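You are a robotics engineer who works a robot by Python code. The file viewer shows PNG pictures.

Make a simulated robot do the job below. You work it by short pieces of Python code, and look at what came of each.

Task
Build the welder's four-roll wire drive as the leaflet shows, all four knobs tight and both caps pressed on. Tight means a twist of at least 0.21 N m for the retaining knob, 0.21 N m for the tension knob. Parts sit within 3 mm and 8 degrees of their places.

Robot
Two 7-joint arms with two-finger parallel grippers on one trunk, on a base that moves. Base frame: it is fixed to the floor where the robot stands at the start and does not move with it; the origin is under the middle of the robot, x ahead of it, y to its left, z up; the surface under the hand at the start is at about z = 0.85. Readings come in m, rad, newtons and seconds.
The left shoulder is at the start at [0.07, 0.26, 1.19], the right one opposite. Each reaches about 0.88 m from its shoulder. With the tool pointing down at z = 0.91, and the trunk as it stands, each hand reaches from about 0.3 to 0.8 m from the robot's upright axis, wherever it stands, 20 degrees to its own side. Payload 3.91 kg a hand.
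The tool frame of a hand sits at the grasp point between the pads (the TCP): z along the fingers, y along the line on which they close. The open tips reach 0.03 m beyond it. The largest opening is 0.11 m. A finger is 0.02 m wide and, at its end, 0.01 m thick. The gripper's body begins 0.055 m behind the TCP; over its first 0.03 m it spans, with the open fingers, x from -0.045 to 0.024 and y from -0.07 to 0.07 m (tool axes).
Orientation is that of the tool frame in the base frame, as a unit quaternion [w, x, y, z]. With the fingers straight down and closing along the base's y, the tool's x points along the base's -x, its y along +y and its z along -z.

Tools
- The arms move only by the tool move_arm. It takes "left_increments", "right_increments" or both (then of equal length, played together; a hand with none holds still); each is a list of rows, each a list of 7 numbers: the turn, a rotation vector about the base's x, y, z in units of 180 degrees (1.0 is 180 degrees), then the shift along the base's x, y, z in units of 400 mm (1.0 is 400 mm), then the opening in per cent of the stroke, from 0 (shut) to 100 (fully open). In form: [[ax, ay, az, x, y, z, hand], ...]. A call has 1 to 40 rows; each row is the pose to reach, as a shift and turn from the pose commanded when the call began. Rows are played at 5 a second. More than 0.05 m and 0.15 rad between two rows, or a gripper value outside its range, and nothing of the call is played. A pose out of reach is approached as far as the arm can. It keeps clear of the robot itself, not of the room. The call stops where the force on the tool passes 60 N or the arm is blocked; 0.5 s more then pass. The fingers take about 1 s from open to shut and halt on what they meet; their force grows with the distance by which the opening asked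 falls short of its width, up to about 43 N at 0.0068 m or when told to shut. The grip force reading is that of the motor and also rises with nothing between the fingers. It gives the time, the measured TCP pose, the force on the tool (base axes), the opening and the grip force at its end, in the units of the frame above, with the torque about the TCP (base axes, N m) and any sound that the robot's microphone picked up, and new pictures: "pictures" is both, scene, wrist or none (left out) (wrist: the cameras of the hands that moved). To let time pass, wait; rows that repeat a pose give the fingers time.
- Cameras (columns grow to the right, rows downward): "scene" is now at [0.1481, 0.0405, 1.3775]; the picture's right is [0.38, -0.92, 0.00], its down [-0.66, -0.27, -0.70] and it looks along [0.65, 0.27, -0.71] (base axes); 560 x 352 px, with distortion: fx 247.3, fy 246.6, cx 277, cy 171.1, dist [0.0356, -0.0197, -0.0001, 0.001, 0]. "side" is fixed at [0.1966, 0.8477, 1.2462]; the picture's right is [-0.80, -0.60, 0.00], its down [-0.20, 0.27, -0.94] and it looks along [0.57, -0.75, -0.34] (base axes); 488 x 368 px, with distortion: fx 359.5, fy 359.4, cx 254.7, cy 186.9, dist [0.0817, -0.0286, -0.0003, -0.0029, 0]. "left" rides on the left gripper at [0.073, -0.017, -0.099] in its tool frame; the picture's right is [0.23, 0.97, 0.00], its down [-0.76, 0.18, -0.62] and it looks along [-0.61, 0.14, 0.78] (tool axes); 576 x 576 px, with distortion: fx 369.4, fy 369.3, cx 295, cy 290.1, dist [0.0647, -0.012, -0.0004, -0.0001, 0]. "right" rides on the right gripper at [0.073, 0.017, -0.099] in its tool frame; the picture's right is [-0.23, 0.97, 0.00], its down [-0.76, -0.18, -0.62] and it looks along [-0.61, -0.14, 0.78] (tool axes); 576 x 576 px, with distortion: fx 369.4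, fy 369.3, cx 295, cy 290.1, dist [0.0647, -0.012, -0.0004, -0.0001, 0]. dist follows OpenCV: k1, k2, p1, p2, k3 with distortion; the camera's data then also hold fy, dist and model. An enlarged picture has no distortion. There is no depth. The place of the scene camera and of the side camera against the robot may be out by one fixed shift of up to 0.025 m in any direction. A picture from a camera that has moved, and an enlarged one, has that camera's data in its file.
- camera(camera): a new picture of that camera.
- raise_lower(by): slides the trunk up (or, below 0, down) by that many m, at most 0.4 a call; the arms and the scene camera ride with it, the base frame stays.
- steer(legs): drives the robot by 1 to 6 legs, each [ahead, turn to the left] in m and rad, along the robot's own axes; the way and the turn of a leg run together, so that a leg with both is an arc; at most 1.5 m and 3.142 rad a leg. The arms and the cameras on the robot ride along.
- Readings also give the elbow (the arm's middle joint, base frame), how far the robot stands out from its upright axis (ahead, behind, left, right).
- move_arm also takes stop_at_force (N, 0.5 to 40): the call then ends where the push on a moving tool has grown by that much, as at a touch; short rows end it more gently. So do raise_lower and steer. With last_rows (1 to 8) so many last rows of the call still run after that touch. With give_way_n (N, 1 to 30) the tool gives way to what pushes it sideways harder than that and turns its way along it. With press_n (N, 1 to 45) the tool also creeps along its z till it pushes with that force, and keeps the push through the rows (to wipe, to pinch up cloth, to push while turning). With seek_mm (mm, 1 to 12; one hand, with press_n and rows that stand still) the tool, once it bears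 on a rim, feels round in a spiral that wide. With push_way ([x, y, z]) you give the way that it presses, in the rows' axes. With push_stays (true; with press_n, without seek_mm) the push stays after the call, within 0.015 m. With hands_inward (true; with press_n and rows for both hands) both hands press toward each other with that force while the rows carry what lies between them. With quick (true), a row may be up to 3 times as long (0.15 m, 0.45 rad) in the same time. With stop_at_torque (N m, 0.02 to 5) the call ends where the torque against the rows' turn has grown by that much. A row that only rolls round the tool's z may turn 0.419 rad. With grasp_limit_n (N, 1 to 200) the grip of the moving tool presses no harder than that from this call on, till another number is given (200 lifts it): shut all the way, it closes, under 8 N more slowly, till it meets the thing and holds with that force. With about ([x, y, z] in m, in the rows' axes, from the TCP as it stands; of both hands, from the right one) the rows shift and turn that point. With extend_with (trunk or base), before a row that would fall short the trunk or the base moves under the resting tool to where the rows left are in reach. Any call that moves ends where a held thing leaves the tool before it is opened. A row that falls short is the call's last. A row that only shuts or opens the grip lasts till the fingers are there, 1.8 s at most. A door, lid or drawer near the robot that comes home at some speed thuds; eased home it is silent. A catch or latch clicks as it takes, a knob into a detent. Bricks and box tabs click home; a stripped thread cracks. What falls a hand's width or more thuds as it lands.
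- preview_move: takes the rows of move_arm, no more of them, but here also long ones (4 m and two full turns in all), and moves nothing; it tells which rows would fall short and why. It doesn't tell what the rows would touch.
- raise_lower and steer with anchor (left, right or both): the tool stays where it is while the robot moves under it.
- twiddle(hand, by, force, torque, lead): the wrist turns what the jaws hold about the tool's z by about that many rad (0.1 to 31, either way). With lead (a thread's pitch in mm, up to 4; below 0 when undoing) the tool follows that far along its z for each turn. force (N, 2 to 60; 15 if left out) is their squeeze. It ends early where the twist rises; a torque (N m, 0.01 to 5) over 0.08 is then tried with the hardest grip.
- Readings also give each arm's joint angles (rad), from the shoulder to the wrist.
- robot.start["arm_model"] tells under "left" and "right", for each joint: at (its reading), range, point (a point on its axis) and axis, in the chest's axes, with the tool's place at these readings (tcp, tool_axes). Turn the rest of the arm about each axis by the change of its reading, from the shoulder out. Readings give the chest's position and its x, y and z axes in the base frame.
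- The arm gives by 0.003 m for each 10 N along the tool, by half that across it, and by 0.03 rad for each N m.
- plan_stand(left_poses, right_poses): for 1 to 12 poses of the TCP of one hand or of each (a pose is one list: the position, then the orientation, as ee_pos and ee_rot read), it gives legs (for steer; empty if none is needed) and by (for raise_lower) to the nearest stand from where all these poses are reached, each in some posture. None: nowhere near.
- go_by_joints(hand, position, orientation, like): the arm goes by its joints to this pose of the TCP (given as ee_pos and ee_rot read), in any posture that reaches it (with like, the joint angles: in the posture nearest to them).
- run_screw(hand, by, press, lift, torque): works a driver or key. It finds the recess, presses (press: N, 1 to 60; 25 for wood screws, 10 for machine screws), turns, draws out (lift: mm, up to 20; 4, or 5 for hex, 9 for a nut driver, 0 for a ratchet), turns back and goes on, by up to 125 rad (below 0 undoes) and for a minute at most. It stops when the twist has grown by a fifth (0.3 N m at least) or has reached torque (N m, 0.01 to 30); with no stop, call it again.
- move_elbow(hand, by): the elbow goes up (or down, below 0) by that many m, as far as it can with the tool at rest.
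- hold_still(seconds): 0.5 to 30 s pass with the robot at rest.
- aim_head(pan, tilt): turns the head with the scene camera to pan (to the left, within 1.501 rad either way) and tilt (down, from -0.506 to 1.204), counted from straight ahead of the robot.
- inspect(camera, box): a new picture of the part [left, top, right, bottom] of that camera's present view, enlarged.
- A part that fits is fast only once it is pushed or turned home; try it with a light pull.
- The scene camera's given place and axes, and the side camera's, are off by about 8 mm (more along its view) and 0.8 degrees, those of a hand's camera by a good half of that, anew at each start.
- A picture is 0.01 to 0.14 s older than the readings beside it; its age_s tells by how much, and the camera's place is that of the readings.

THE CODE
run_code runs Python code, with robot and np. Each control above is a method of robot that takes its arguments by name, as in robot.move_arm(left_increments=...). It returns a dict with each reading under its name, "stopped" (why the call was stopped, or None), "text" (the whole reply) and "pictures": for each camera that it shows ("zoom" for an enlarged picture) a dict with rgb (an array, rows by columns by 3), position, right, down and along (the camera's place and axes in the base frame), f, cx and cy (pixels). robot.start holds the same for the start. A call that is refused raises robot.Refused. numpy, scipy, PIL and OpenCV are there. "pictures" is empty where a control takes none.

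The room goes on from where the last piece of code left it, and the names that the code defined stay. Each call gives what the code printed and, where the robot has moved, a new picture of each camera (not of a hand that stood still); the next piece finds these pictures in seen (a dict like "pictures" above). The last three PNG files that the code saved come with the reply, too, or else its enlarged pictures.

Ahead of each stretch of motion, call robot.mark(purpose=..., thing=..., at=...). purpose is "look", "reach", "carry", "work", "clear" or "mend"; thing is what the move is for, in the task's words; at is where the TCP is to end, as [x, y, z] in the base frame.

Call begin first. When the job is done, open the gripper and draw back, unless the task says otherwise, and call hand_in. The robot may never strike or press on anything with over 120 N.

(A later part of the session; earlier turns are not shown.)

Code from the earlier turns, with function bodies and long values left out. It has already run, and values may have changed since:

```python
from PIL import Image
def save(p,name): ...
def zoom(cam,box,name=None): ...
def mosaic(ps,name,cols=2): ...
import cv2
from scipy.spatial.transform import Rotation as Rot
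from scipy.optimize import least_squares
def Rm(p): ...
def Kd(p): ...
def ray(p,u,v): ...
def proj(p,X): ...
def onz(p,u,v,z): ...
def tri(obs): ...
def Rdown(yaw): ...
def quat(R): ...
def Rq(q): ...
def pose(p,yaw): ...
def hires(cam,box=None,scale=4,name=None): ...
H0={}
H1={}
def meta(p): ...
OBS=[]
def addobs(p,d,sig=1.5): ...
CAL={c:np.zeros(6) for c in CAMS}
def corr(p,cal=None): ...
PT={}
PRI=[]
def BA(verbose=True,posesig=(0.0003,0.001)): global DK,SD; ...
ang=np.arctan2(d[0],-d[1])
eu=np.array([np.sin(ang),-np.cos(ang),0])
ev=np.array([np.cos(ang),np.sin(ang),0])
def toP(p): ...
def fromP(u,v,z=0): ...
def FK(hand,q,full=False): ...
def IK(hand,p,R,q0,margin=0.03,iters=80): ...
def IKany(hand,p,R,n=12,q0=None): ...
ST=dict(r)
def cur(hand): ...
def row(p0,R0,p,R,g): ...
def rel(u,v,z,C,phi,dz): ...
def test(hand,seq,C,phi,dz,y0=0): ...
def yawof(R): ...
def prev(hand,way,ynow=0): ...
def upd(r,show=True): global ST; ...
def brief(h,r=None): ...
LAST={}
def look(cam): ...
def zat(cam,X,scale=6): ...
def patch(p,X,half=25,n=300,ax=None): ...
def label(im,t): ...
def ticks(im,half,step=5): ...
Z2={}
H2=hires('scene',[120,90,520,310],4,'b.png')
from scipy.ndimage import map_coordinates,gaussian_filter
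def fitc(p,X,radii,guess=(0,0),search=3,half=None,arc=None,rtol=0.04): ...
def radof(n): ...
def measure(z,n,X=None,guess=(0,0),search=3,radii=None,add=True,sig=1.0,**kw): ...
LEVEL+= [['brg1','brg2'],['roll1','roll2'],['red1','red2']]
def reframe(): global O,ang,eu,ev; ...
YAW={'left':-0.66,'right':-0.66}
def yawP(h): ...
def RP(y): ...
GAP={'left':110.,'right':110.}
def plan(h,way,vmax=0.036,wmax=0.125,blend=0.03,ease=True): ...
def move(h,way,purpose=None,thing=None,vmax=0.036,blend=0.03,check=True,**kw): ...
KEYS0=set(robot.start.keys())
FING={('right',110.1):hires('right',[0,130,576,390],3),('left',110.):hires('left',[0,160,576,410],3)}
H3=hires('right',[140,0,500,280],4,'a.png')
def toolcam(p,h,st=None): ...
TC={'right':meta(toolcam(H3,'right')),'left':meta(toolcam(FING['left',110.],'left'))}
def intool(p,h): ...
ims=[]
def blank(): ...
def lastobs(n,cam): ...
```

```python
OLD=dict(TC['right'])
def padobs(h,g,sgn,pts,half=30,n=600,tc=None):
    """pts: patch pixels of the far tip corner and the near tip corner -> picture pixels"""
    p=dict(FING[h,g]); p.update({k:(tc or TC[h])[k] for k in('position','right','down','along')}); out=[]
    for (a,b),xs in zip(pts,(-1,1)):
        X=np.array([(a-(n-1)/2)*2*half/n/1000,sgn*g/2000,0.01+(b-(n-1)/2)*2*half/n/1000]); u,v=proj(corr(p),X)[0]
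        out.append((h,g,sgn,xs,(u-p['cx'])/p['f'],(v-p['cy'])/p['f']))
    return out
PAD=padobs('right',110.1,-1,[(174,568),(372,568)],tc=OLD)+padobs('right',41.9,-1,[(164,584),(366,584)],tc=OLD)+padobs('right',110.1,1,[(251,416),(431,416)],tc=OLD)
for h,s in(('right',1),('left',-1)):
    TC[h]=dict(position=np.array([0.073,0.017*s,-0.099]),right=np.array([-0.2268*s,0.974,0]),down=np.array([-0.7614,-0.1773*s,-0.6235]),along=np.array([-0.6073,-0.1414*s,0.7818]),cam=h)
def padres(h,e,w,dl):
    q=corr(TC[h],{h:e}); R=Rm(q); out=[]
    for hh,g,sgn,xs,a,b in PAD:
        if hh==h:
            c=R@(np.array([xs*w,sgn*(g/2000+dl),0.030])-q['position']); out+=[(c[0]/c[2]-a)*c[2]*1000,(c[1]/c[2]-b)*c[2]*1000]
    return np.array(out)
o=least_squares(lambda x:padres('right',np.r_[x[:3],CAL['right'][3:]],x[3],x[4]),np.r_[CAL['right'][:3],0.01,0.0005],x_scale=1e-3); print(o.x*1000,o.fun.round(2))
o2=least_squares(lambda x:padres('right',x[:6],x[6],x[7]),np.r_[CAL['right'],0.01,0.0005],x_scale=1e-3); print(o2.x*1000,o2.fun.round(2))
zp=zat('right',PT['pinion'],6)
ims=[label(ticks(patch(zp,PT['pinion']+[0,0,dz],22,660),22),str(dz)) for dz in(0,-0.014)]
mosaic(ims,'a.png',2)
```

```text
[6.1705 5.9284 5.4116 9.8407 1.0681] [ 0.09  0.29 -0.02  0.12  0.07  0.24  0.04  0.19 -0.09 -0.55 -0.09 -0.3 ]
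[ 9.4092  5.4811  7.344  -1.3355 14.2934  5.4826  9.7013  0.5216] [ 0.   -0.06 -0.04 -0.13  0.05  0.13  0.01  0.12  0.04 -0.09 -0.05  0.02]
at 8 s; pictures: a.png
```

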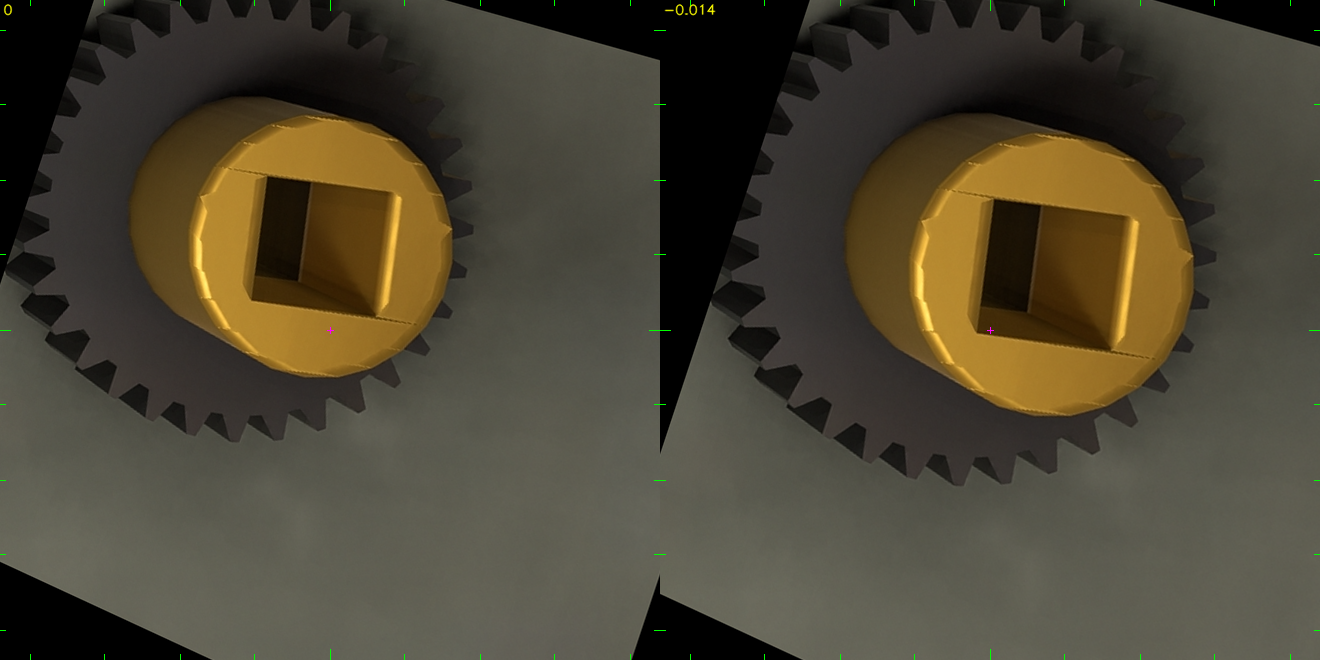

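```python
def pobs(z,X,half,n,px):
    P=np.asarray(X)+(eu*(px[0]-(n-1)/2)-ev*(px[1]-(n-1)/2))*2*half/n/1000
    return tuple(proj(corr(z),P)[0])
addobs(zp,dict(pinion=pobs(zp,PT['pinion'],22,660,(321,246))))
addobs(H3,dict(mouth=(1248,621),rackFL=(1034,537),rackBL=(1366,433),foot=(148,422)),2.5)
addobs(H0['side'],dict(mouth=(906,246),rackBL=(863,282),rackFL=(936,290)),2)
addobs(H0['scene'],dict(mouth=(1224,320),rackBL=(1186,319),foot=(1140,536)),2)
addobs(H1['scene'],dict(mouth=(1121,196),rackBL=(1087,207),foot=(1094,431)),2)
addobs(H2,dict(mouth=(946,301),foot=(880,499)),2)
LEVEL+=[['rackFL','rackBL']]
PRI[:]=[lambda P,cal: padres('right',cal['right'],0.0098,0.0007)/0.3]
BA(posesig=(0.0008,0.001)); reframe(); print(toP(PT['pinion']),PT['pinion'],padres('right',CAL['right'],0.0098,0.0007).round(2))
for k,v in DK.items(): print(k[0],np.array(k[1:]),(v*1000).round(2))
blank()
```

```text
scene [ 2.5 -0.8 -1.9  1.2 -3.7 -7.2] +- [2.9 3.  3.6 1.5 2.1 1.6]
side [-0.5 -1.7 -9.3  2.8 -2.3 -3.8] +- [2.8 3.8 3.2 1.3 2.2 1.8]
left [-4.  -1.1 -4.5  6.5 -0.8  7.4] +- [1.5 1.6 1.3 2.7 2.7 2.3]
right [ 6.   4.8  6.4  5.6 -6.3 -3. ] +- [0.4 0.4 0.4 2.9 2.3 1.8]
shift [-1.1796 17.3586  5.9788] rms 0.608480039112681
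outliers []
O [0.5253 0.1633 0.9063] ang 18.612441707973183 [0.8859 0.7939 1.3649]
[211.5848 113.852  -29.3667] [ 0.7008 -0.0009  0.877 ] [-0.1   0.14 -0.23 -0.04  0.17  0.14  0.15  0.07 -0.06 -0.37  0.04 -0.16]
left [0.4657 0.3168 1.2379] [-0.49  0.15 -0.21  0.07  0.3  -0.1 ]
left [0.5914 0.4819 1.2887] [ 0.33 -0.19  0.1   0.05 -0.31  0.24]
right [ 0.4461 -0.0733  1.277 ] [-0.06  0.47 -0.24  0.13  0.08 -0.23]
right [0.692  0.1039 1.3293] [ 1.36  0.02  1.53 -0.03 -0.5  -0.19]
right [0.6992 0.0748 1.0593] [-0.77  1.08  0.27  0.28  0.24 -0.02]
scene [0.1391 0.0003 1.3573] [-0.06  0.18 -0.19 -0.07  0.74  0.22]
scene [0.1481 0.0405 1.3775] [ 0.17  0.1  -0.24  0.02 -0.74 -0.18]
scene [0.3777 0.08   1.4066] [-0.06 -0.3   0.42  0.05 -0.02 -0.08]
side [0.1966 0.8477 1.2462] [-0.01 -0.03 -0.07  0.02 -0.02 -0.03]
at 8 s; pictures: z.png
```

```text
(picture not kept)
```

```python
def dkey(m): return (m['cam'],)+tuple(np.round(m['position'],4))
def corrD(p,d=None):
    d=DK.get(dkey(p),np.zeros(6)) if d is None else d
    return corr(p,{**CAL,p['cam']:CAL[p['cam']]+d})
def toolpose(q):
    """tool pose from a corrected hand-camera pose"""
    t=corr(TC[q['cam']]); R=Rm(q).T@Rm(t); return q['position']-R@t['position'],R
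EST={'right':toolpose(corrD(zp))[0],'left':cur('left')[0]}
print('est',toP(EST['right']),'read',toP(cur('right')[0]))
_g=np.array([[x,y,z] for x in(-45,0,26) for y in(-72,-36,0,36,72) for z in(-55,-80,-108)]+[[x,y,z] for x in(-11,11) for y in(-45,0,45) for z in(30,0,-30)],float)
_a=np.radians(np.arange(0,360,30))
_g=np.vstack([_g]+[np.c_[r_*np.cos(_a),r_*np.sin(_a),np.full(12,z)] for r_,z in((44,-125),(44,-150),(56,-190),(45,-230))]+[np.array([[85+a,b,-112+c] for a in(-22,25) for b in(-42,42) for c in(-25,25)],float)])
_t=np.linspace(0,1,40); LEAF=np.array([[u,-124+149*t,-53+265*t] for u in np.linspace(175,600,60) for t in _t]+[[u,66-56*t,-53+240*t] for u in(290,385,480) for t in _t])
from scipy.spatial import cKDTree
LT=cKDTree(LEAF)
def clearance(p,R):
    P=np.array([toP(p+R@g/1000) for g in _g]); return LT.query(P)[0].min(),517-P[:,1].max()
def plan(h,way,vmax=0.036,wmax=0.125,blend=0.03,ease=True):
    R0=cur(h)[1]; p0=EST[h]; y0=yawP(h); terr=Rot.from_matrix(R0@RP(y0).T).as_rotvec()
    W=[np.r_[p0,np.radians(y0),GAP[h]]]
    for u,v,z,y,g in way: W.append(np.r_[fromP(u,v,z),np.radians(y),W[-1][4] if g is None else g])
    W=np.array(W); d=np.diff(W,axis=0)
    c=np.maximum.reduce([np.linalg.norm(d[:,:3],axis=1)/vmax,np.abs(d[:,3])/wmax,np.full(len(d),1e-3)]); s=np.r_[0,np.cumsum(c)]
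    ss=np.linspace(0,s[-1],801); D=np.array([np.interp(ss,s,W[:,k]) for k in range(5)]).T
    if len(W)>2 and blend:
        k=int(min(blend/vmax,0.45*c.min())/(ss[1]))
        if k>0:
            pad=np.vstack([2*D[0]-D[k:0:-1],D,2*D[-1]-D[-2:-k-2:-1]]); D=np.array([np.convolve(pad[:,j],np.ones(2*k+1)/(2*k+1),'valid') for j in range(5)]).T
    n=int(np.ceil(s[-1]))+(2 if ease and s[-1]>0.3 else 0); n=max(n,1)
    w=np.ones(n)
    if ease and n>2: w[0]=0.5; w[-1]=0.3; w[-2]=min(w[-2],0.7)
    t=np.cumsum(w)/w.sum(); out=[]; cl=[]
    for ti in t:
        x=np.array([np.interp(ti*s[-1],ss,D[:,j]) for j in range(5)]); R=Rot.from_rotvec(terr*(1-ti)).as_matrix()@Rdown(ang+x[3])
        rv=Rot.from_matrix(R@R0.T).as_rotvec(); dy=x[3]-np.radians(y0)
        if abs(dy)>2.5 and rv[2]*dy<0: rv=rv-2*np.pi*rv/np.linalg.norm(rv)
        out.append([float(a) for a in np.r_[rv/np.pi,(x[:3]-p0)/0.4,np.clip(x[4]/1.1,0,100)]]); cl.append(clearance(x[:3],R))
    return out,np.degrees(W[-1,3]),W[-1,4],W[-1,:3],np.min(cl,axis=0)
def extra(r):
    ex=[l for l in r['text'].split('\n') if l.split(':')[0] not in KEYS0 and 'joints allow' not in l]
    if ex: print('   >>',ex)
def move(h,way,purpose=None,thing=None,vmax=0.036,blend=0.03,check=True,grip=None,minclear=12,ease=True,quiet=False,**kw):
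    rows,y,g,pe,cl=plan(h,way,vmax=vmax,blend=blend,ease=ease)
    if cl.min()<minclear: raise RuntimeError('clearance leaflet, wall %s'%cl)
    if grip is not None: rows.append(rows[-1][:6]+[grip/1.1]); g=grip
    if check:
        t=robot.preview_move(**{h+'_increments':rows})['text']
        if 'every row' not in t: print('PREVIEW',t); raise RuntimeError('not in reach')
    if purpose: robot.mark(purpose=purpose,thing=thing,at=[float(a) for a in pe])
    r=upd(robot.move_arm(**{h+'_increments':rows},**kw)); YAW[h]=y; GAP[h]=g; yawP(h)
    EST[h]=pe if (r['stopped'] is None and 'press_n' not in kw) else cur(h)[0]
    if not quiet or r['stopped']: brief(h); print('   est',toP(EST[h]).round(2),'rows',len(rows),'clear',cl.round(0))
    extra(r); return r
pu,pv,pz=toP(PT['pinion'])
move('right',[(pu,pv,pz+45,-97.4,36),(pu,pv,pz+18,-97.4,34)],'reach','drive gear',vmax=0.02,grip=0)
look('right'); zg=hires('right',[215,160,360,305],4,'a.png')
```

```text
est [211.2009 112.127   54.3728] read [209.5156 111.5205  54.8562]
right P [209.69 115.47 -12.24] yawP -97.33 tilt [-0.1   0.23] F [-0.4, 0.2, 0.6] T [0.04, -0.01, 0.0] gap 0.0 grip 32.8 
   q [1.77, 0.356, -2.21, 2.108, -0.986, -0.108, -1.367] elb [401. 123. 387.] chest [0.2479, 0.0394, 1.2382] stop None t 10.1
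   est [211.58 113.85 -11.37] rows 7 clear [ 33. 328.]
at 10 s; pictures: scene, right, side, a.png
```

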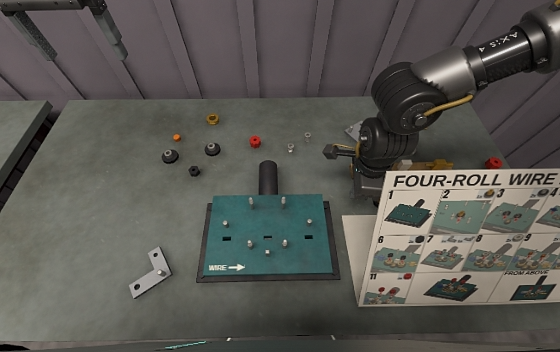

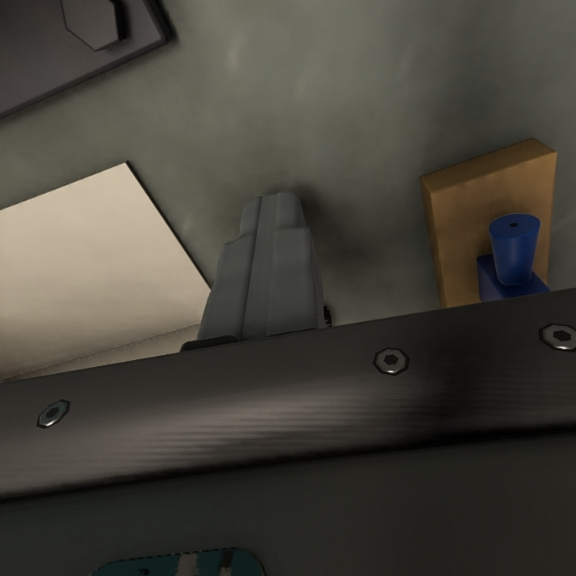

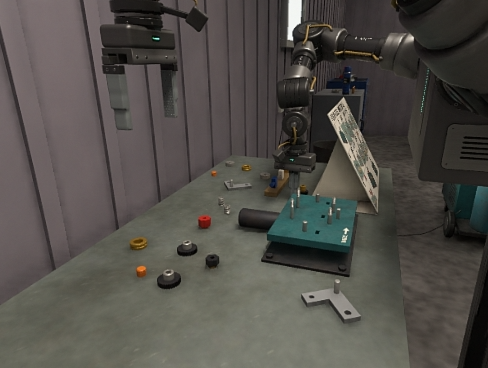

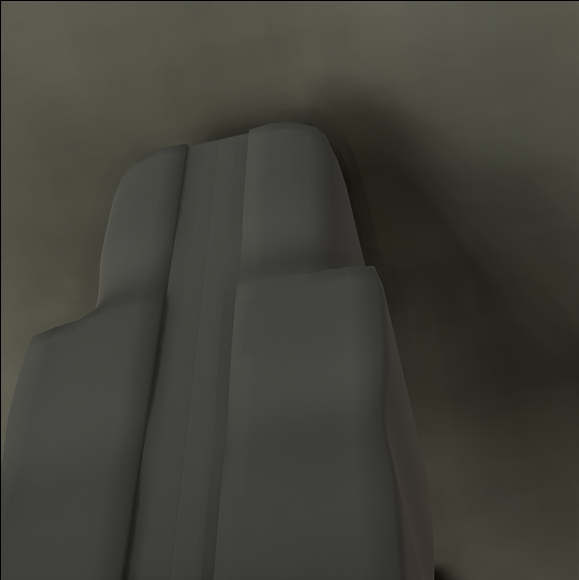

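```python
print(ST['text'])
look('scene');look('side')
a=hires('scene',[320,150,413,225],6); b=hires('side',[250,150,335,215],6); c=zoom('right',[280,270,376,366])
mosaic([a,b,c],'a.png',3)
```

```text
clock: 10.1
left_ee_pos: [0.657, 0.5227, 1.1876]
left_ee_rot: [0.0, -0.156, 0.988, 0.0]
left_contact_force: [0.1, 0.0, -0.1]
left_wrist_torque: [-0.02, 0.03, -0.01]
left_finger_gap: 0.11
left_finger_force: 0.1
left_joint angles: [2.309, 0.6, -2.142, 1.59, -1.463, 0.588, 2.417]
left_elbow: [0.4169, 0.5689, 1.4479]
right_ee_pos: [0.7017, 0.0014, 0.8941]
right_ee_rot: [-0.001, 0.634, 0.773, -0.002]
right_contact_force: [-0.4, 0.2, 0.6]
right_wrist_torque: [0.04, -0.01, 0.0]
right_finger_gap: 0.0
right_finger_force: 32.8
right_joint angles: [1.77, 0.356, -2.21, 2.108, -0.986, -0.108, -1.367]
right_elbow: [0.7696, -0.1774, 1.2938]
right joints allow a turn about the tool's z of: [4.363, -1.571]
trunk travel left (down, up): [-0.749, 0.191]
robot x, y, heading: [0.2454, 0.0367, 0.317]
stands out: [0.592, 0.284, 0.535, 0.443]
chest position: [0.2479, 0.0394, 1.2382]
chest axes: [[0.9512, 0.3085, -0.0003], [-0.3085, 0.9512, 0.0], [0.0003, 0.0001, 1.0]]
head pan, tilt: [0.0, 1.0]
at 10 s; pictures: a.png
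```

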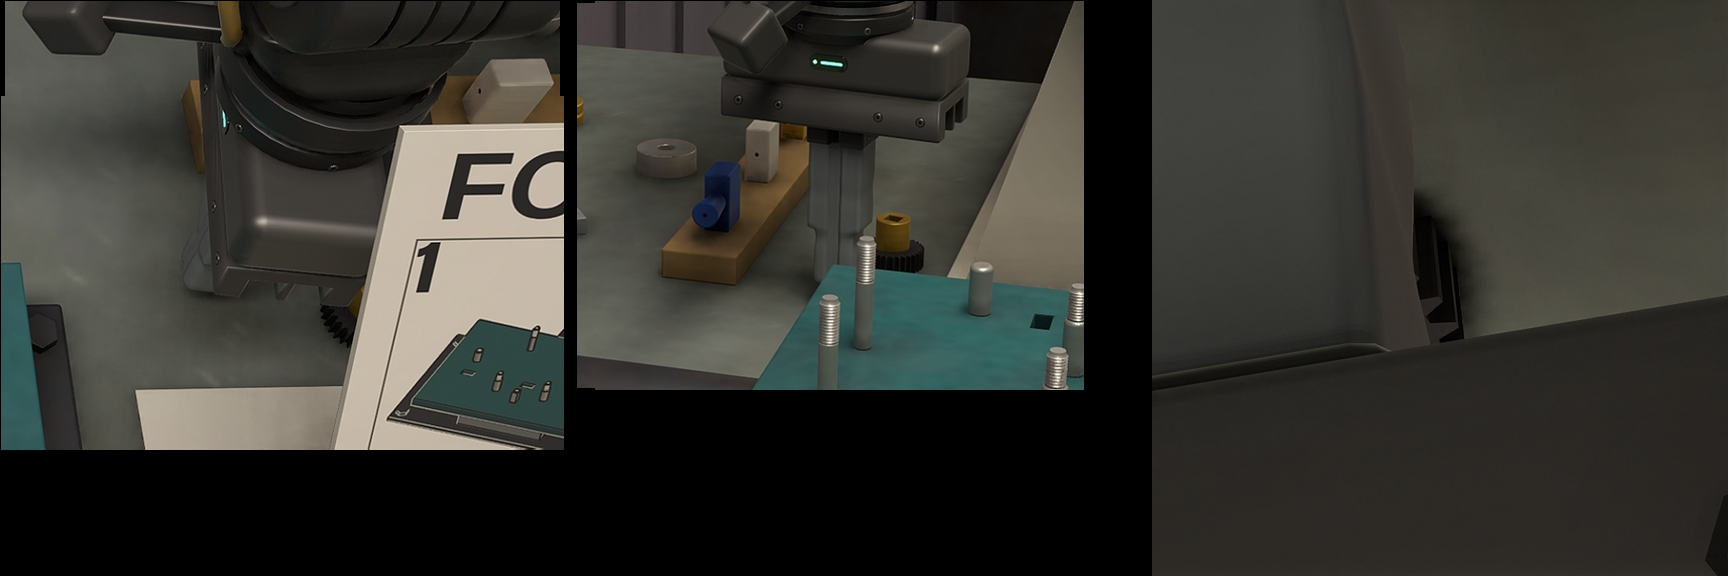

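```python
def ring(X,r_,n=48): t=np.linspace(0,2*np.pi,n); return np.asarray(X)+(np.outer(np.cos(t),eu)+np.outer(np.sin(t),ev))*r_/1000
def draw(p,curves,q=None,col=(0,255,255)):
    im=np.ascontiguousarray(p['rgb'].copy()); q=q or corr(p)
    for c_ in curves: cv2.polylines(im,[(proj(q,c_)*16).astype(np.int32)],False,col,1,cv2.LINE_AA,4)
    return im
Xp=PT['pinion']; cs=[ring(Xp,9),ring(Xp-[0,0,.014],9),ring(Xp-[0,0,.014],17),ring(Xp-[0,0,.024],17)]
Pt,Rt=EST['right'],cur('right')[1]
tip=np.array([Pt+Rt@np.array(x)/1000 for x in([10,10,30],[10,-10,30],[-10,-10,30],[-10,10,30],[10,10,30])])
ims=[]
for p in(a,b):
    im=draw(p,cs); ims.append(draw(dict(p,rgb=im),[tip],col=(255,0,255)))
mosaic([cv2.resize(i,None,fx=1.5,fy=1.5,interpolation=cv2.INTER_CUBIC) for i in ims],'a.png',2)
H4=hires('right',[100,0,576,310],3); im=draw(H4,cs+[ring(PT[n],1.0) for n in('mouth','rackFL','rackBL','foot')]); Image.fromarray(im).save('b.png')
```

```text
at 10 s; pictures: a.png, b.png
```

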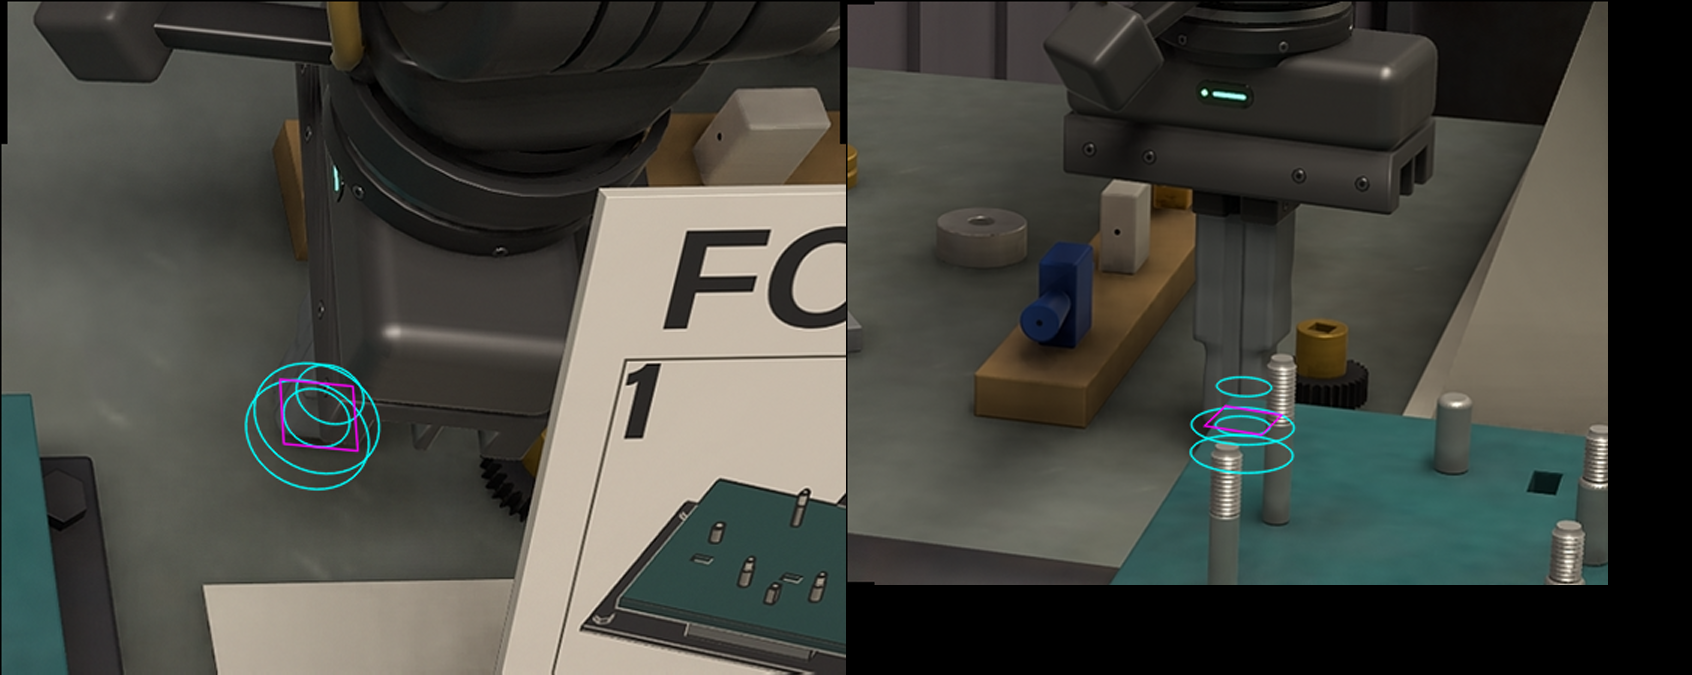

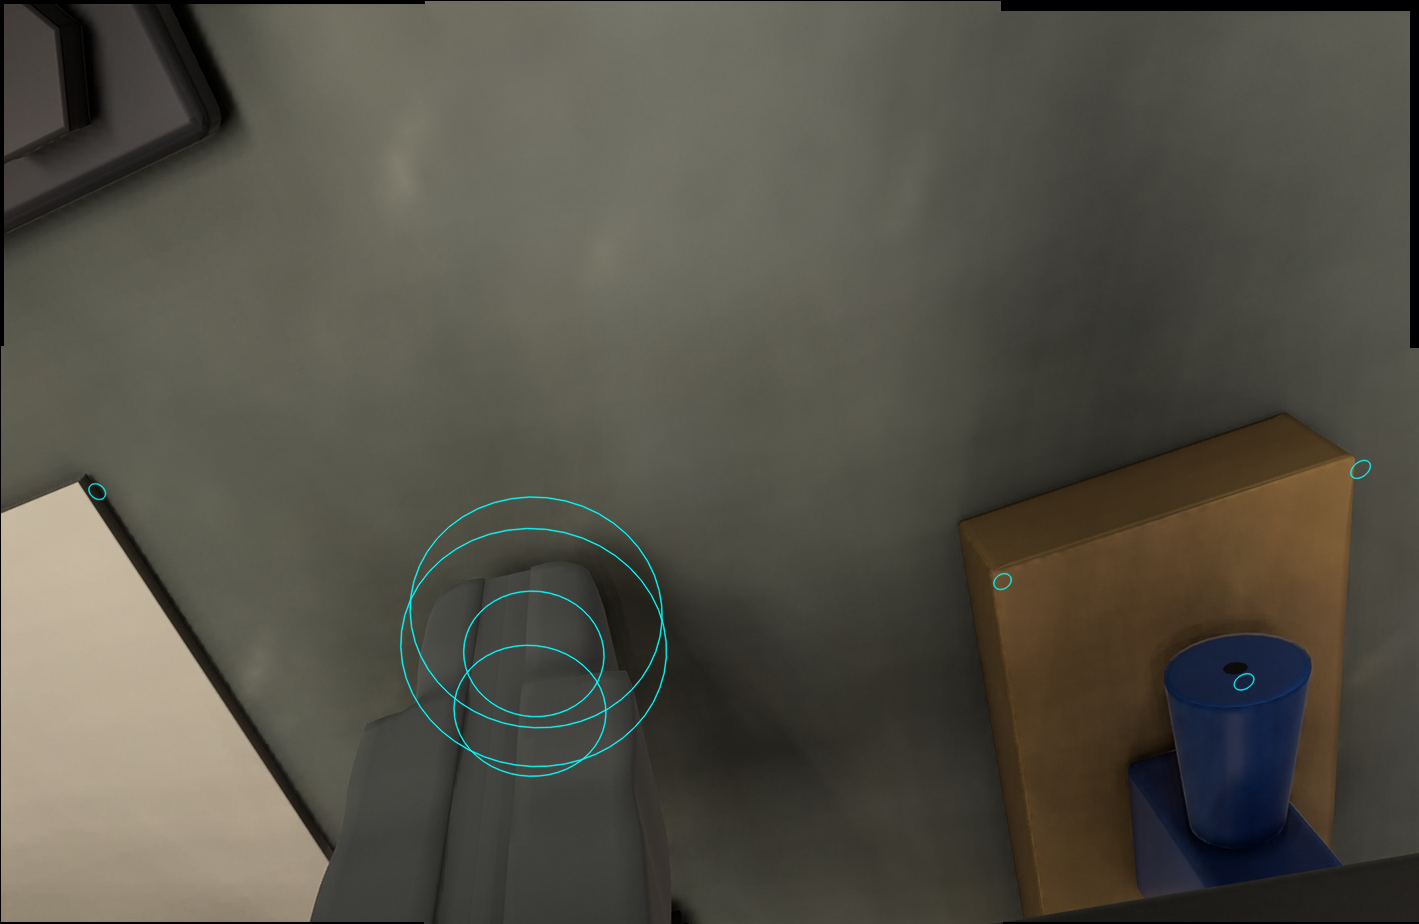

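```python
addobs(H4,dict(mouth=(1235,668),rackFL=(995,570),rackBL=(1354,458),foot=(80,482)),3)
BA(posesig=(0.0008,0.001),verbose=False); reframe()
print('tool by camera',toP(toolpose(corrD(H4))[0]),'est',toP(EST['right']),'old pinion',toP(PT['pinion']),'foot',toP(PT['foot']),'rack',toP(PT['rackFL']))
Xn=onz(corrD(b),316,217,PT['pinion'][2]); print('new pinion',toP(Xn))
q=corrD(H3); qs=dict(q); 
S3=dict(Z2['right','spr1'])
# brace: seam on the foot in the hover picture and in the present one
pl=corr(dict(LAST['right'],cam='right'))
for u,v in((20,377),(190,325)): print('seam',toP(onz(pl,u,v,PT['foot'][2])))
sdq=corrD(H0['side'])
for u,v in((1420,343),(1480,350)): print('side seam',toP(onz(sdq,u,v,PT['foot'][2])))
blank()
```

```text
O [0.5249 0.1637 0.9062] ang 18.614881796138384 [0.8223 0.7074 1.2281]
tool by camera [210.3569 115.154  -11.3363] est [212.1031 114.1436 -11.2238] old pinion [211.3792 113.6738 -29.2575] foot [175.6649  68.5764 -53.1331] rack [219.7381 170.6842 -39.3764]
new pinion [278.0977 101.1799 -29.2575]
seam [258.3478 -63.2865 -53.1331]
seam [256.3884  46.6009 -53.1331]
side seam [256.4568 -65.4249 -53.1331]
side seam [256.1075 -93.7195 -53.1331]
at 10 s; pictures: z.png
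```

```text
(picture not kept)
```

```python
def onu(p,u,v,uu):
    o,w=ray(p,u,v); a_=toP(o); b_=toP(o+w)-a_; return a_+b_*(uu-a_[0])/b_[0]
e1,e2=onu(sdq,1157,301,256),onu(sdq,1289,2,256); print(e1,e2)
LEAF=np.array([[u,-124+149*t,-55+267*t] for u in np.linspace(175,600,60) for t in _t]+[[u,(e1+(e2-e1)*t)[1],(e1+(e2-e1)*t)[2]] for u in(256,516) for t in np.linspace(-0.1,1.5,60)])
print(LEAF[-1]); LT=cKDTree(LEAF)
OBS[:]=[(('pinion0',)+o[1:]) if o[0]=='pinion' else o for o in OBS]; PT['pinion0']=PT.pop('pinion')
EST['right']=toolpose(corrD(H4))[0]
move('right',[(212,122,35,-108,20),(245,125,50,-150,36),(278,103,42,-180,38)],'mend','drive gear')
look('right'); zp=zat('right',Xn,4); save(dict(rgb=ticks(patch(zp,Xn,22,660),22)),'a.png')
```

```text
[256.      64.2953 -46.209 ] [256.       9.724  112.3918]
[516.     -17.5616 191.6922]
right P [277.84 105.43  41.7 ] yawP -180.09 tilt [ 0.15 -0.21] F [0.1, -0.5, 0.3] T [-0.03, -0.02, 0.01] gap 0.038 grip 0.1 
   q [1.887, 0.581, -2.185, 2.255, -1.068, -0.061, -0.003] elb [478.  82. 422.] chest [0.2485, 0.0384, 1.2418] stop None t 13.4
   est [278. 103.  42.] rows 14 clear [ 17. 277.]
at 13 s; pictures: scene, right, side, a.png
```

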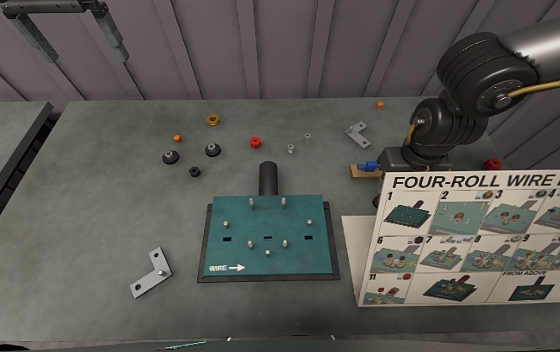

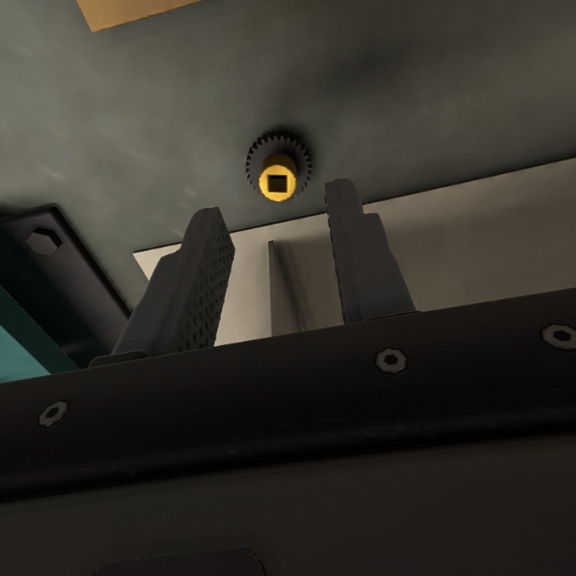

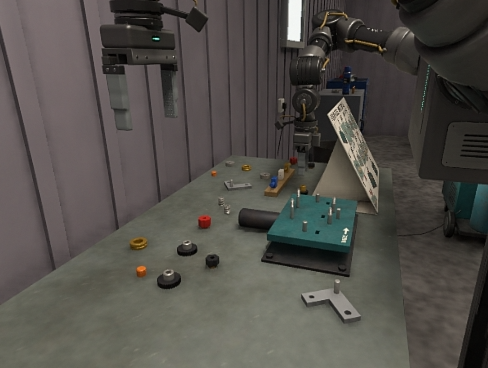

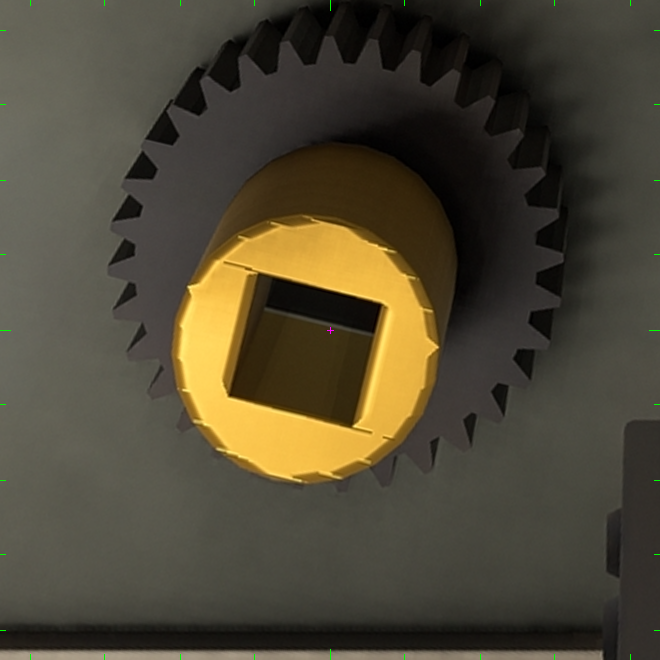

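```python
addobs(zp,dict(pinion=pobs(zp,Xn,22,660,(305,350))))
look('side'); zs_=zat('side',Xn)
z1=zat('right',PT['foot']); z2=zat('right',PT['rackFL']); zb=zat('right',fromP(138,90,-41.5))
ims=[label(ticks(patch(z,X,10,400),10,1),n) for z,X,n in((z1,PT['foot'],'foot'),(z2,PT['rackFL'],'rackFL'),(zb,fromP(138,90,-41.5),'bolt'))]
im=cv2.resize(draw(zs_,[ring(Xn,9),ring(Xn-[0,0,.014],17),ring(Xn-[0,0,.024],17)],corrD(zs_)),None,fx=2,fy=2,interpolation=cv2.INTER_CUBIC)
mosaic(ims,'a.png',3); Image.fromarray(im).save('b.png')
```

```text
at 13 s; pictures: a.png, b.png
```

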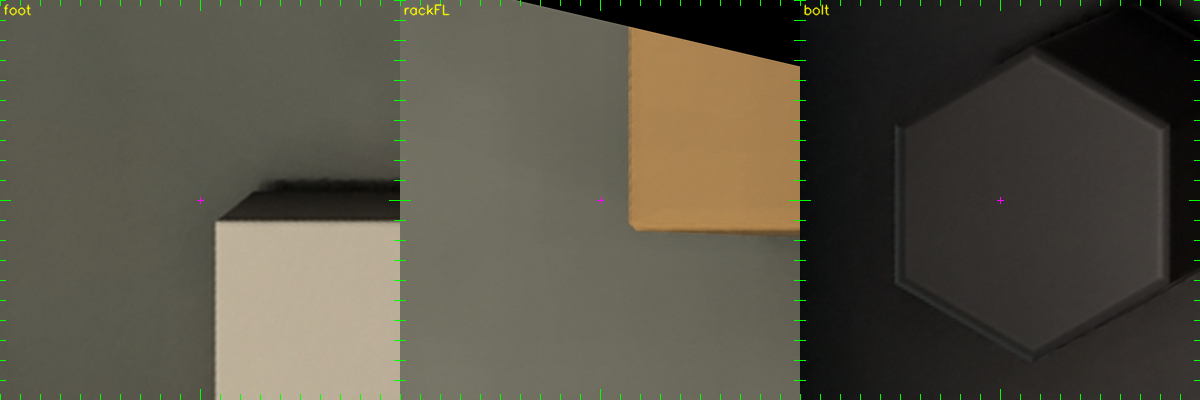

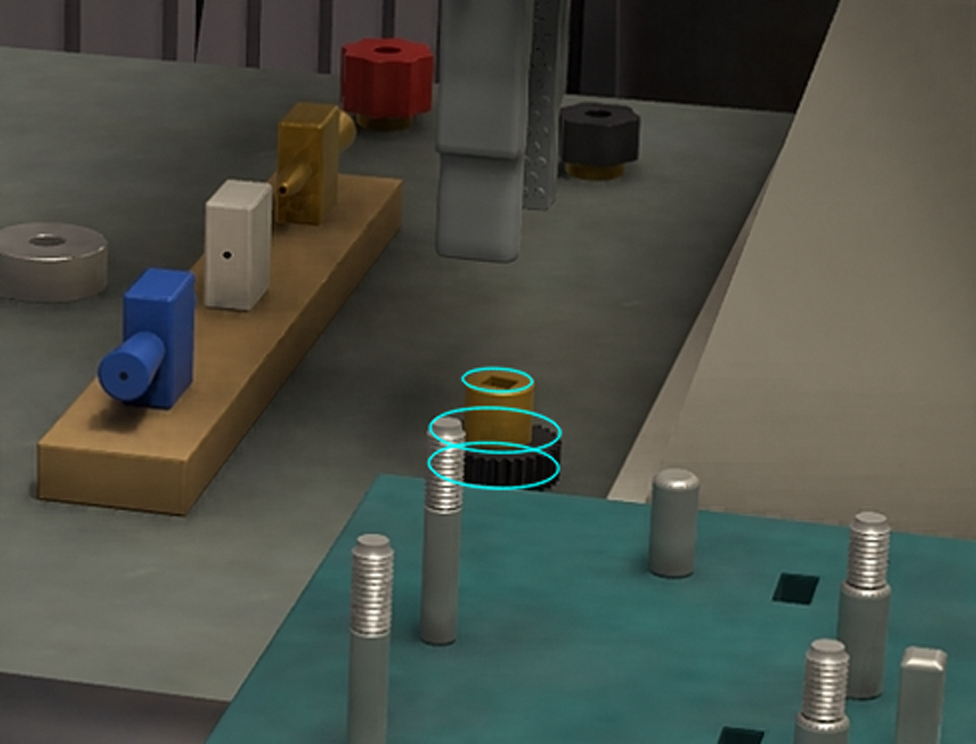

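```python
addobs(z1,dict(foot=pobs(z1,PT['foot'],10,400,(216,221))),3); addobs(z2,dict(rackFL=pobs(z2,PT['rackFL'],10,400,(231,228))),4)
addobs(zb,dict(bBR=pobs(zb,fromP(138,90,-41.5),10,400,(232,205))),3); addobs(zs_,dict(pinion=(250,191)))
PT['bBR']=fromP(138,90,-41.5); PT['pinion']=Xn.copy(); LEVEL[4].append('bBR'); LEVEL.append(['pinion','pinion0'])
addobs(H3,dict(bBRc=(125,88)),3)
OBS[:]=[o for o in OBS if o[0]!='bBRc']
BA(posesig=(0.0008,0.001)); reframe()
EST['right']=toolpose(corrD(zp))[0]; print('tool',toP(EST['right']),'pinion',toP(PT['pinion']))
def grip(h,g,limit=None,**kw):
    if limit is not None: kw['grasp_limit_n']=limit
    r=upd(robot.move_arm(**{h+'_increments':[[0,0,0,0,0,0,g/1.1]]},**kw)); GAP[h]=g
    print(h,'gap',ST[h+'_finger_gap'],'grip',ST[h+'_finger_force'],'F',ST[h+'_contact_force'],'stop',r['stopped']); extra(r); return r
pu,pv,pz=toP(PT['pinion'])
move('right',[(pu,pv,pz+40,-194,32),(pu,pv,pz+17.5,-194,28)],'mend','drive gear',vmax=0.02,minclear=8)
look('right'); g1=hires('right',[200,140,344,284],4)
grip('right',0,7)
look('right'); g2=hires('right',[200,140,344,284],4); mosaic([g1,g2],'a.png')
```

```text
scene [ 2.7 -0.9 -2.1  1.5 -4.1 -7.5] +- [2.9 3.  3.5 1.5 2.  1.6]
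side [-0.6 -1.7 -9.   2.7 -2.6 -3.8] +- [2.8 3.8 3.2 1.3 2.1 1.8]
left [-3.4 -1.9 -4.   6.3 -0.6  7.2] +- [1.5 1.5 1.2 2.7 2.7 2.3]
right [ 6.1  5.2  6.5  2.7 -5.6 -2.7] +- [0.4 0.4 0.4 2.5 2.1 1.7]
shift [-1.907  18.0054  5.1654] rms 0.6192317274701105
outliers []
O [0.5247 0.1636 0.9054] ang 18.593100736197457 [0.7843 0.6871 0.9716]
tool [277.9522 103.6615  42.0125] pinion [275.9521 100.5103 -29.1781]
right P [275.02 100.39 -11.22] yawP -194.12 tilt [-0.    0.11] F [-1.3, -0.2, 0.8] T [-0.03, 0.02, 0.02] gap 0.0285 grip 0.1 
   q [1.744, 0.567, -2.189, 2.196, -1.054, -0.173, 0.199] elb [478.  95. 372.] chest [0.2466, 0.0386, 1.2394] stop None t 15.2
   est [275.95 100.51 -11.68] rows 6 clear [ 21. 300.]
right gap 0.0171 grip 6.5 F [-0.3, -0.1, 0.5] stop None
   >> ['left_mean force: [-0.24, -0.11, -0.12]', 'right_mean force: [-0.15, -0.09, 0.05]']
at 16 s; pictures: scene, right, side, a.png
```

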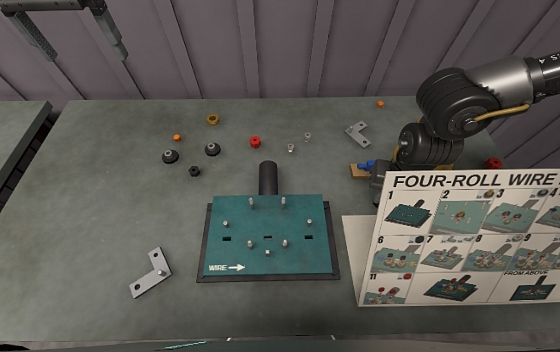

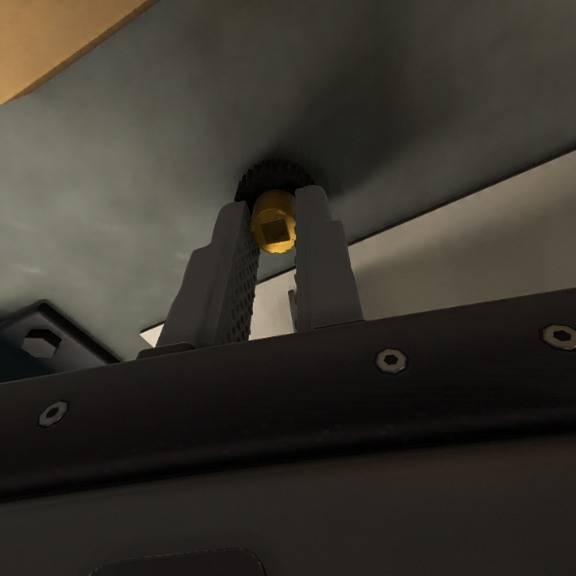

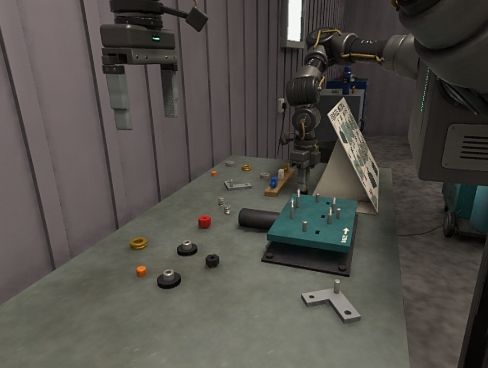

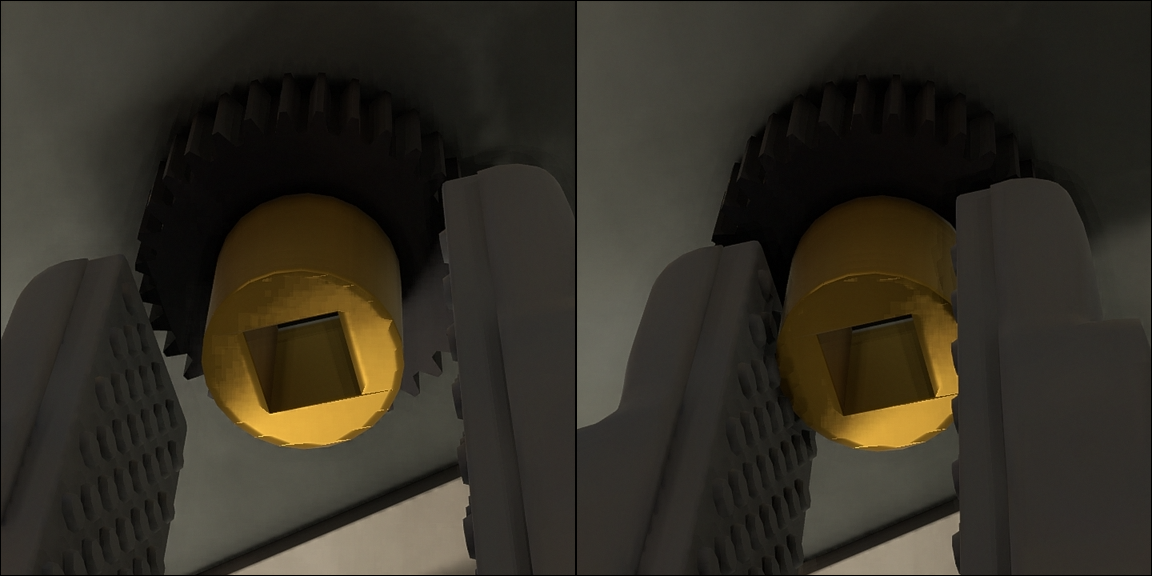

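```python
from scipy.optimize import minimize
def rect(w,h,frac=0.7,n=14,sides='udlr'):
    t=np.linspace(-frac,frac,n); P=[];N=[]
    for s in sides:
        if s in'ud': k=1 if s=='u' else -1; P+=[(a*w/2,k*h/2) for a in t]; N+=[(0,1)]*n
        else: k=1 if s=='r' else -1; P+=[(k*w/2,a*h/2) for a in t]; N+=[(1,0)]*n
    return np.array(P),np.array(N,float)
def circ(r_,a0=0,a1=357,n=90,c=(0,0)):
    t=np.radians(np.linspace(a0,a1,n)); N=np.c_[np.cos(t),np.sin(t)]; return N*r_+np.array(c),N
def join(*ts): return np.vstack([t[0] for t in ts]),np.vstack([t[1] for t in ts])
def fitt(p,X,tpl,th0=0,guess=(0,0),search=1.5,ths=(0,),scale=True,rot=True,size=300,name=''):
    P,N=tpl; half=np.abs(P).max()*1.15+search+max(map(abs,guess))+1.5; n=int(2*half*14); ppm=n/(2*half); m=(n-1)/2
    im=patch(p,X,half,n); g=np.log(im.astype(np.float32)+12)
    mmpx=1000*np.linalg.norm(np.asarray(X)-corr(p)['position'])/p['f']; s=max(1.2,0.6*mmpx*ppm)
    gx=[gaussian_filter(g[...,k],s,order=(0,1)) for k in range(3)]; gy=[gaussian_filter(g[...,k],s,order=(1,0)) for k in range(3)]
    def tf(th,k): c,sn=np.cos(np.radians(th)),np.sin(np.radians(th)); R=np.array([[c,sn],[-sn,c]]); return k*P@R,N@R
    def score(a,b,th,k):
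        Q,M=tf(th,k); xx=m+(np.atleast_1d(a)[:,None]+Q[:,0])*ppm; yy=m-(np.atleast_1d(b)[:,None]+Q[:,1])*ppm
        v=sum((map_coordinates(gx[ch],[yy,xx],order=1)*M[:,0]-map_coordinates(gy[ch],[yy,xx],order=1)*M[:,1])**2 for ch in range(3))
        return (v**0.25).mean(1)
    d=np.arange(-search,search+0.01,0.15); A,B=[t.ravel() for t in np.meshgrid(d+guess[0],d+guess[1])]
    best=max((sc.max(),A[sc.argmax()],B[sc.argmax()],th0+t) for t in ths for sc in[score(A,B,th0+t,1)])
    L=np.abs(P).max(); f=lambda x:(x[0],x[1],best[3]+(np.degrees(x[2]/L) if rot else 0),1+(x[3]/L if scale else 0))
    x0=np.array([best[1],best[2],0,0]); o=minimize(lambda x:-score(*f(x))[0],x0,method='Nelder-Mead',options=dict(xatol=0.003,fatol=1e-6,initial_simplex=np.vstack([x0,x0+0.1*np.eye(4)])))
    a,b,th,k=f(o.x); im=(255*(im/255.)**0.7).astype(np.uint8); im=cv2.resize(im,(size,size),interpolation=cv2.INTER_AREA); Q,_=tf(th,k); sc=size/n
    for q_ in Q[::3]: cv2.circle(im,(int(16*((m+.5+(a+q_[0])*ppm)*sc-.5)),int(16*((m+.5-(b+q_[1])*ppm)*sc-.5))),13,(0,255,255),-1,cv2.LINE_AA,4)
    return dict(X=np.asarray(X)+(eu*a+ev*b)/1000,th=th,k=k,ab=(a,b),im=label(im,'%s %.2f %.2f a%.1f k%.3f'%(name,a,b,th,k)),p=p)
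def toolpt(h,x): P,R=toolpose(corr(LAST[h])); return P+R@np.array(x)/1000
def tocoords(h,X): P,R=toolpose(corr(LAST[h])); return R.T@(X-P)*1000
move('right',[(276,112,20,-194,None),(200,135,70,-190,None),(70,90,112,-184,None),(0,-34,120,-180,None)],'carry','drive gear',minclear=8)
look('right'); H5=hires('right',[60,0,520,330],3,'a.png')
```

```text
right P [  0.31 -34.36 119.58] yawP -180.18 tilt [-0.21 -0.15] F [0.2, -0.8, -1.7] T [0.0, -0.01, -0.06] gap 0.0171 grip 7.2 
   q [2.007, -0.241, -1.709, 2.257, -1.119, 0.18, 0.927] elb [173.  95. 480.] chest [0.2467, 0.0388, 1.239] stop None t 19.7
   est [ -0. -34. 120.] rows 14 clear [ 27. 269.]
at 20 s; pictures: scene, right, side, a.png
```

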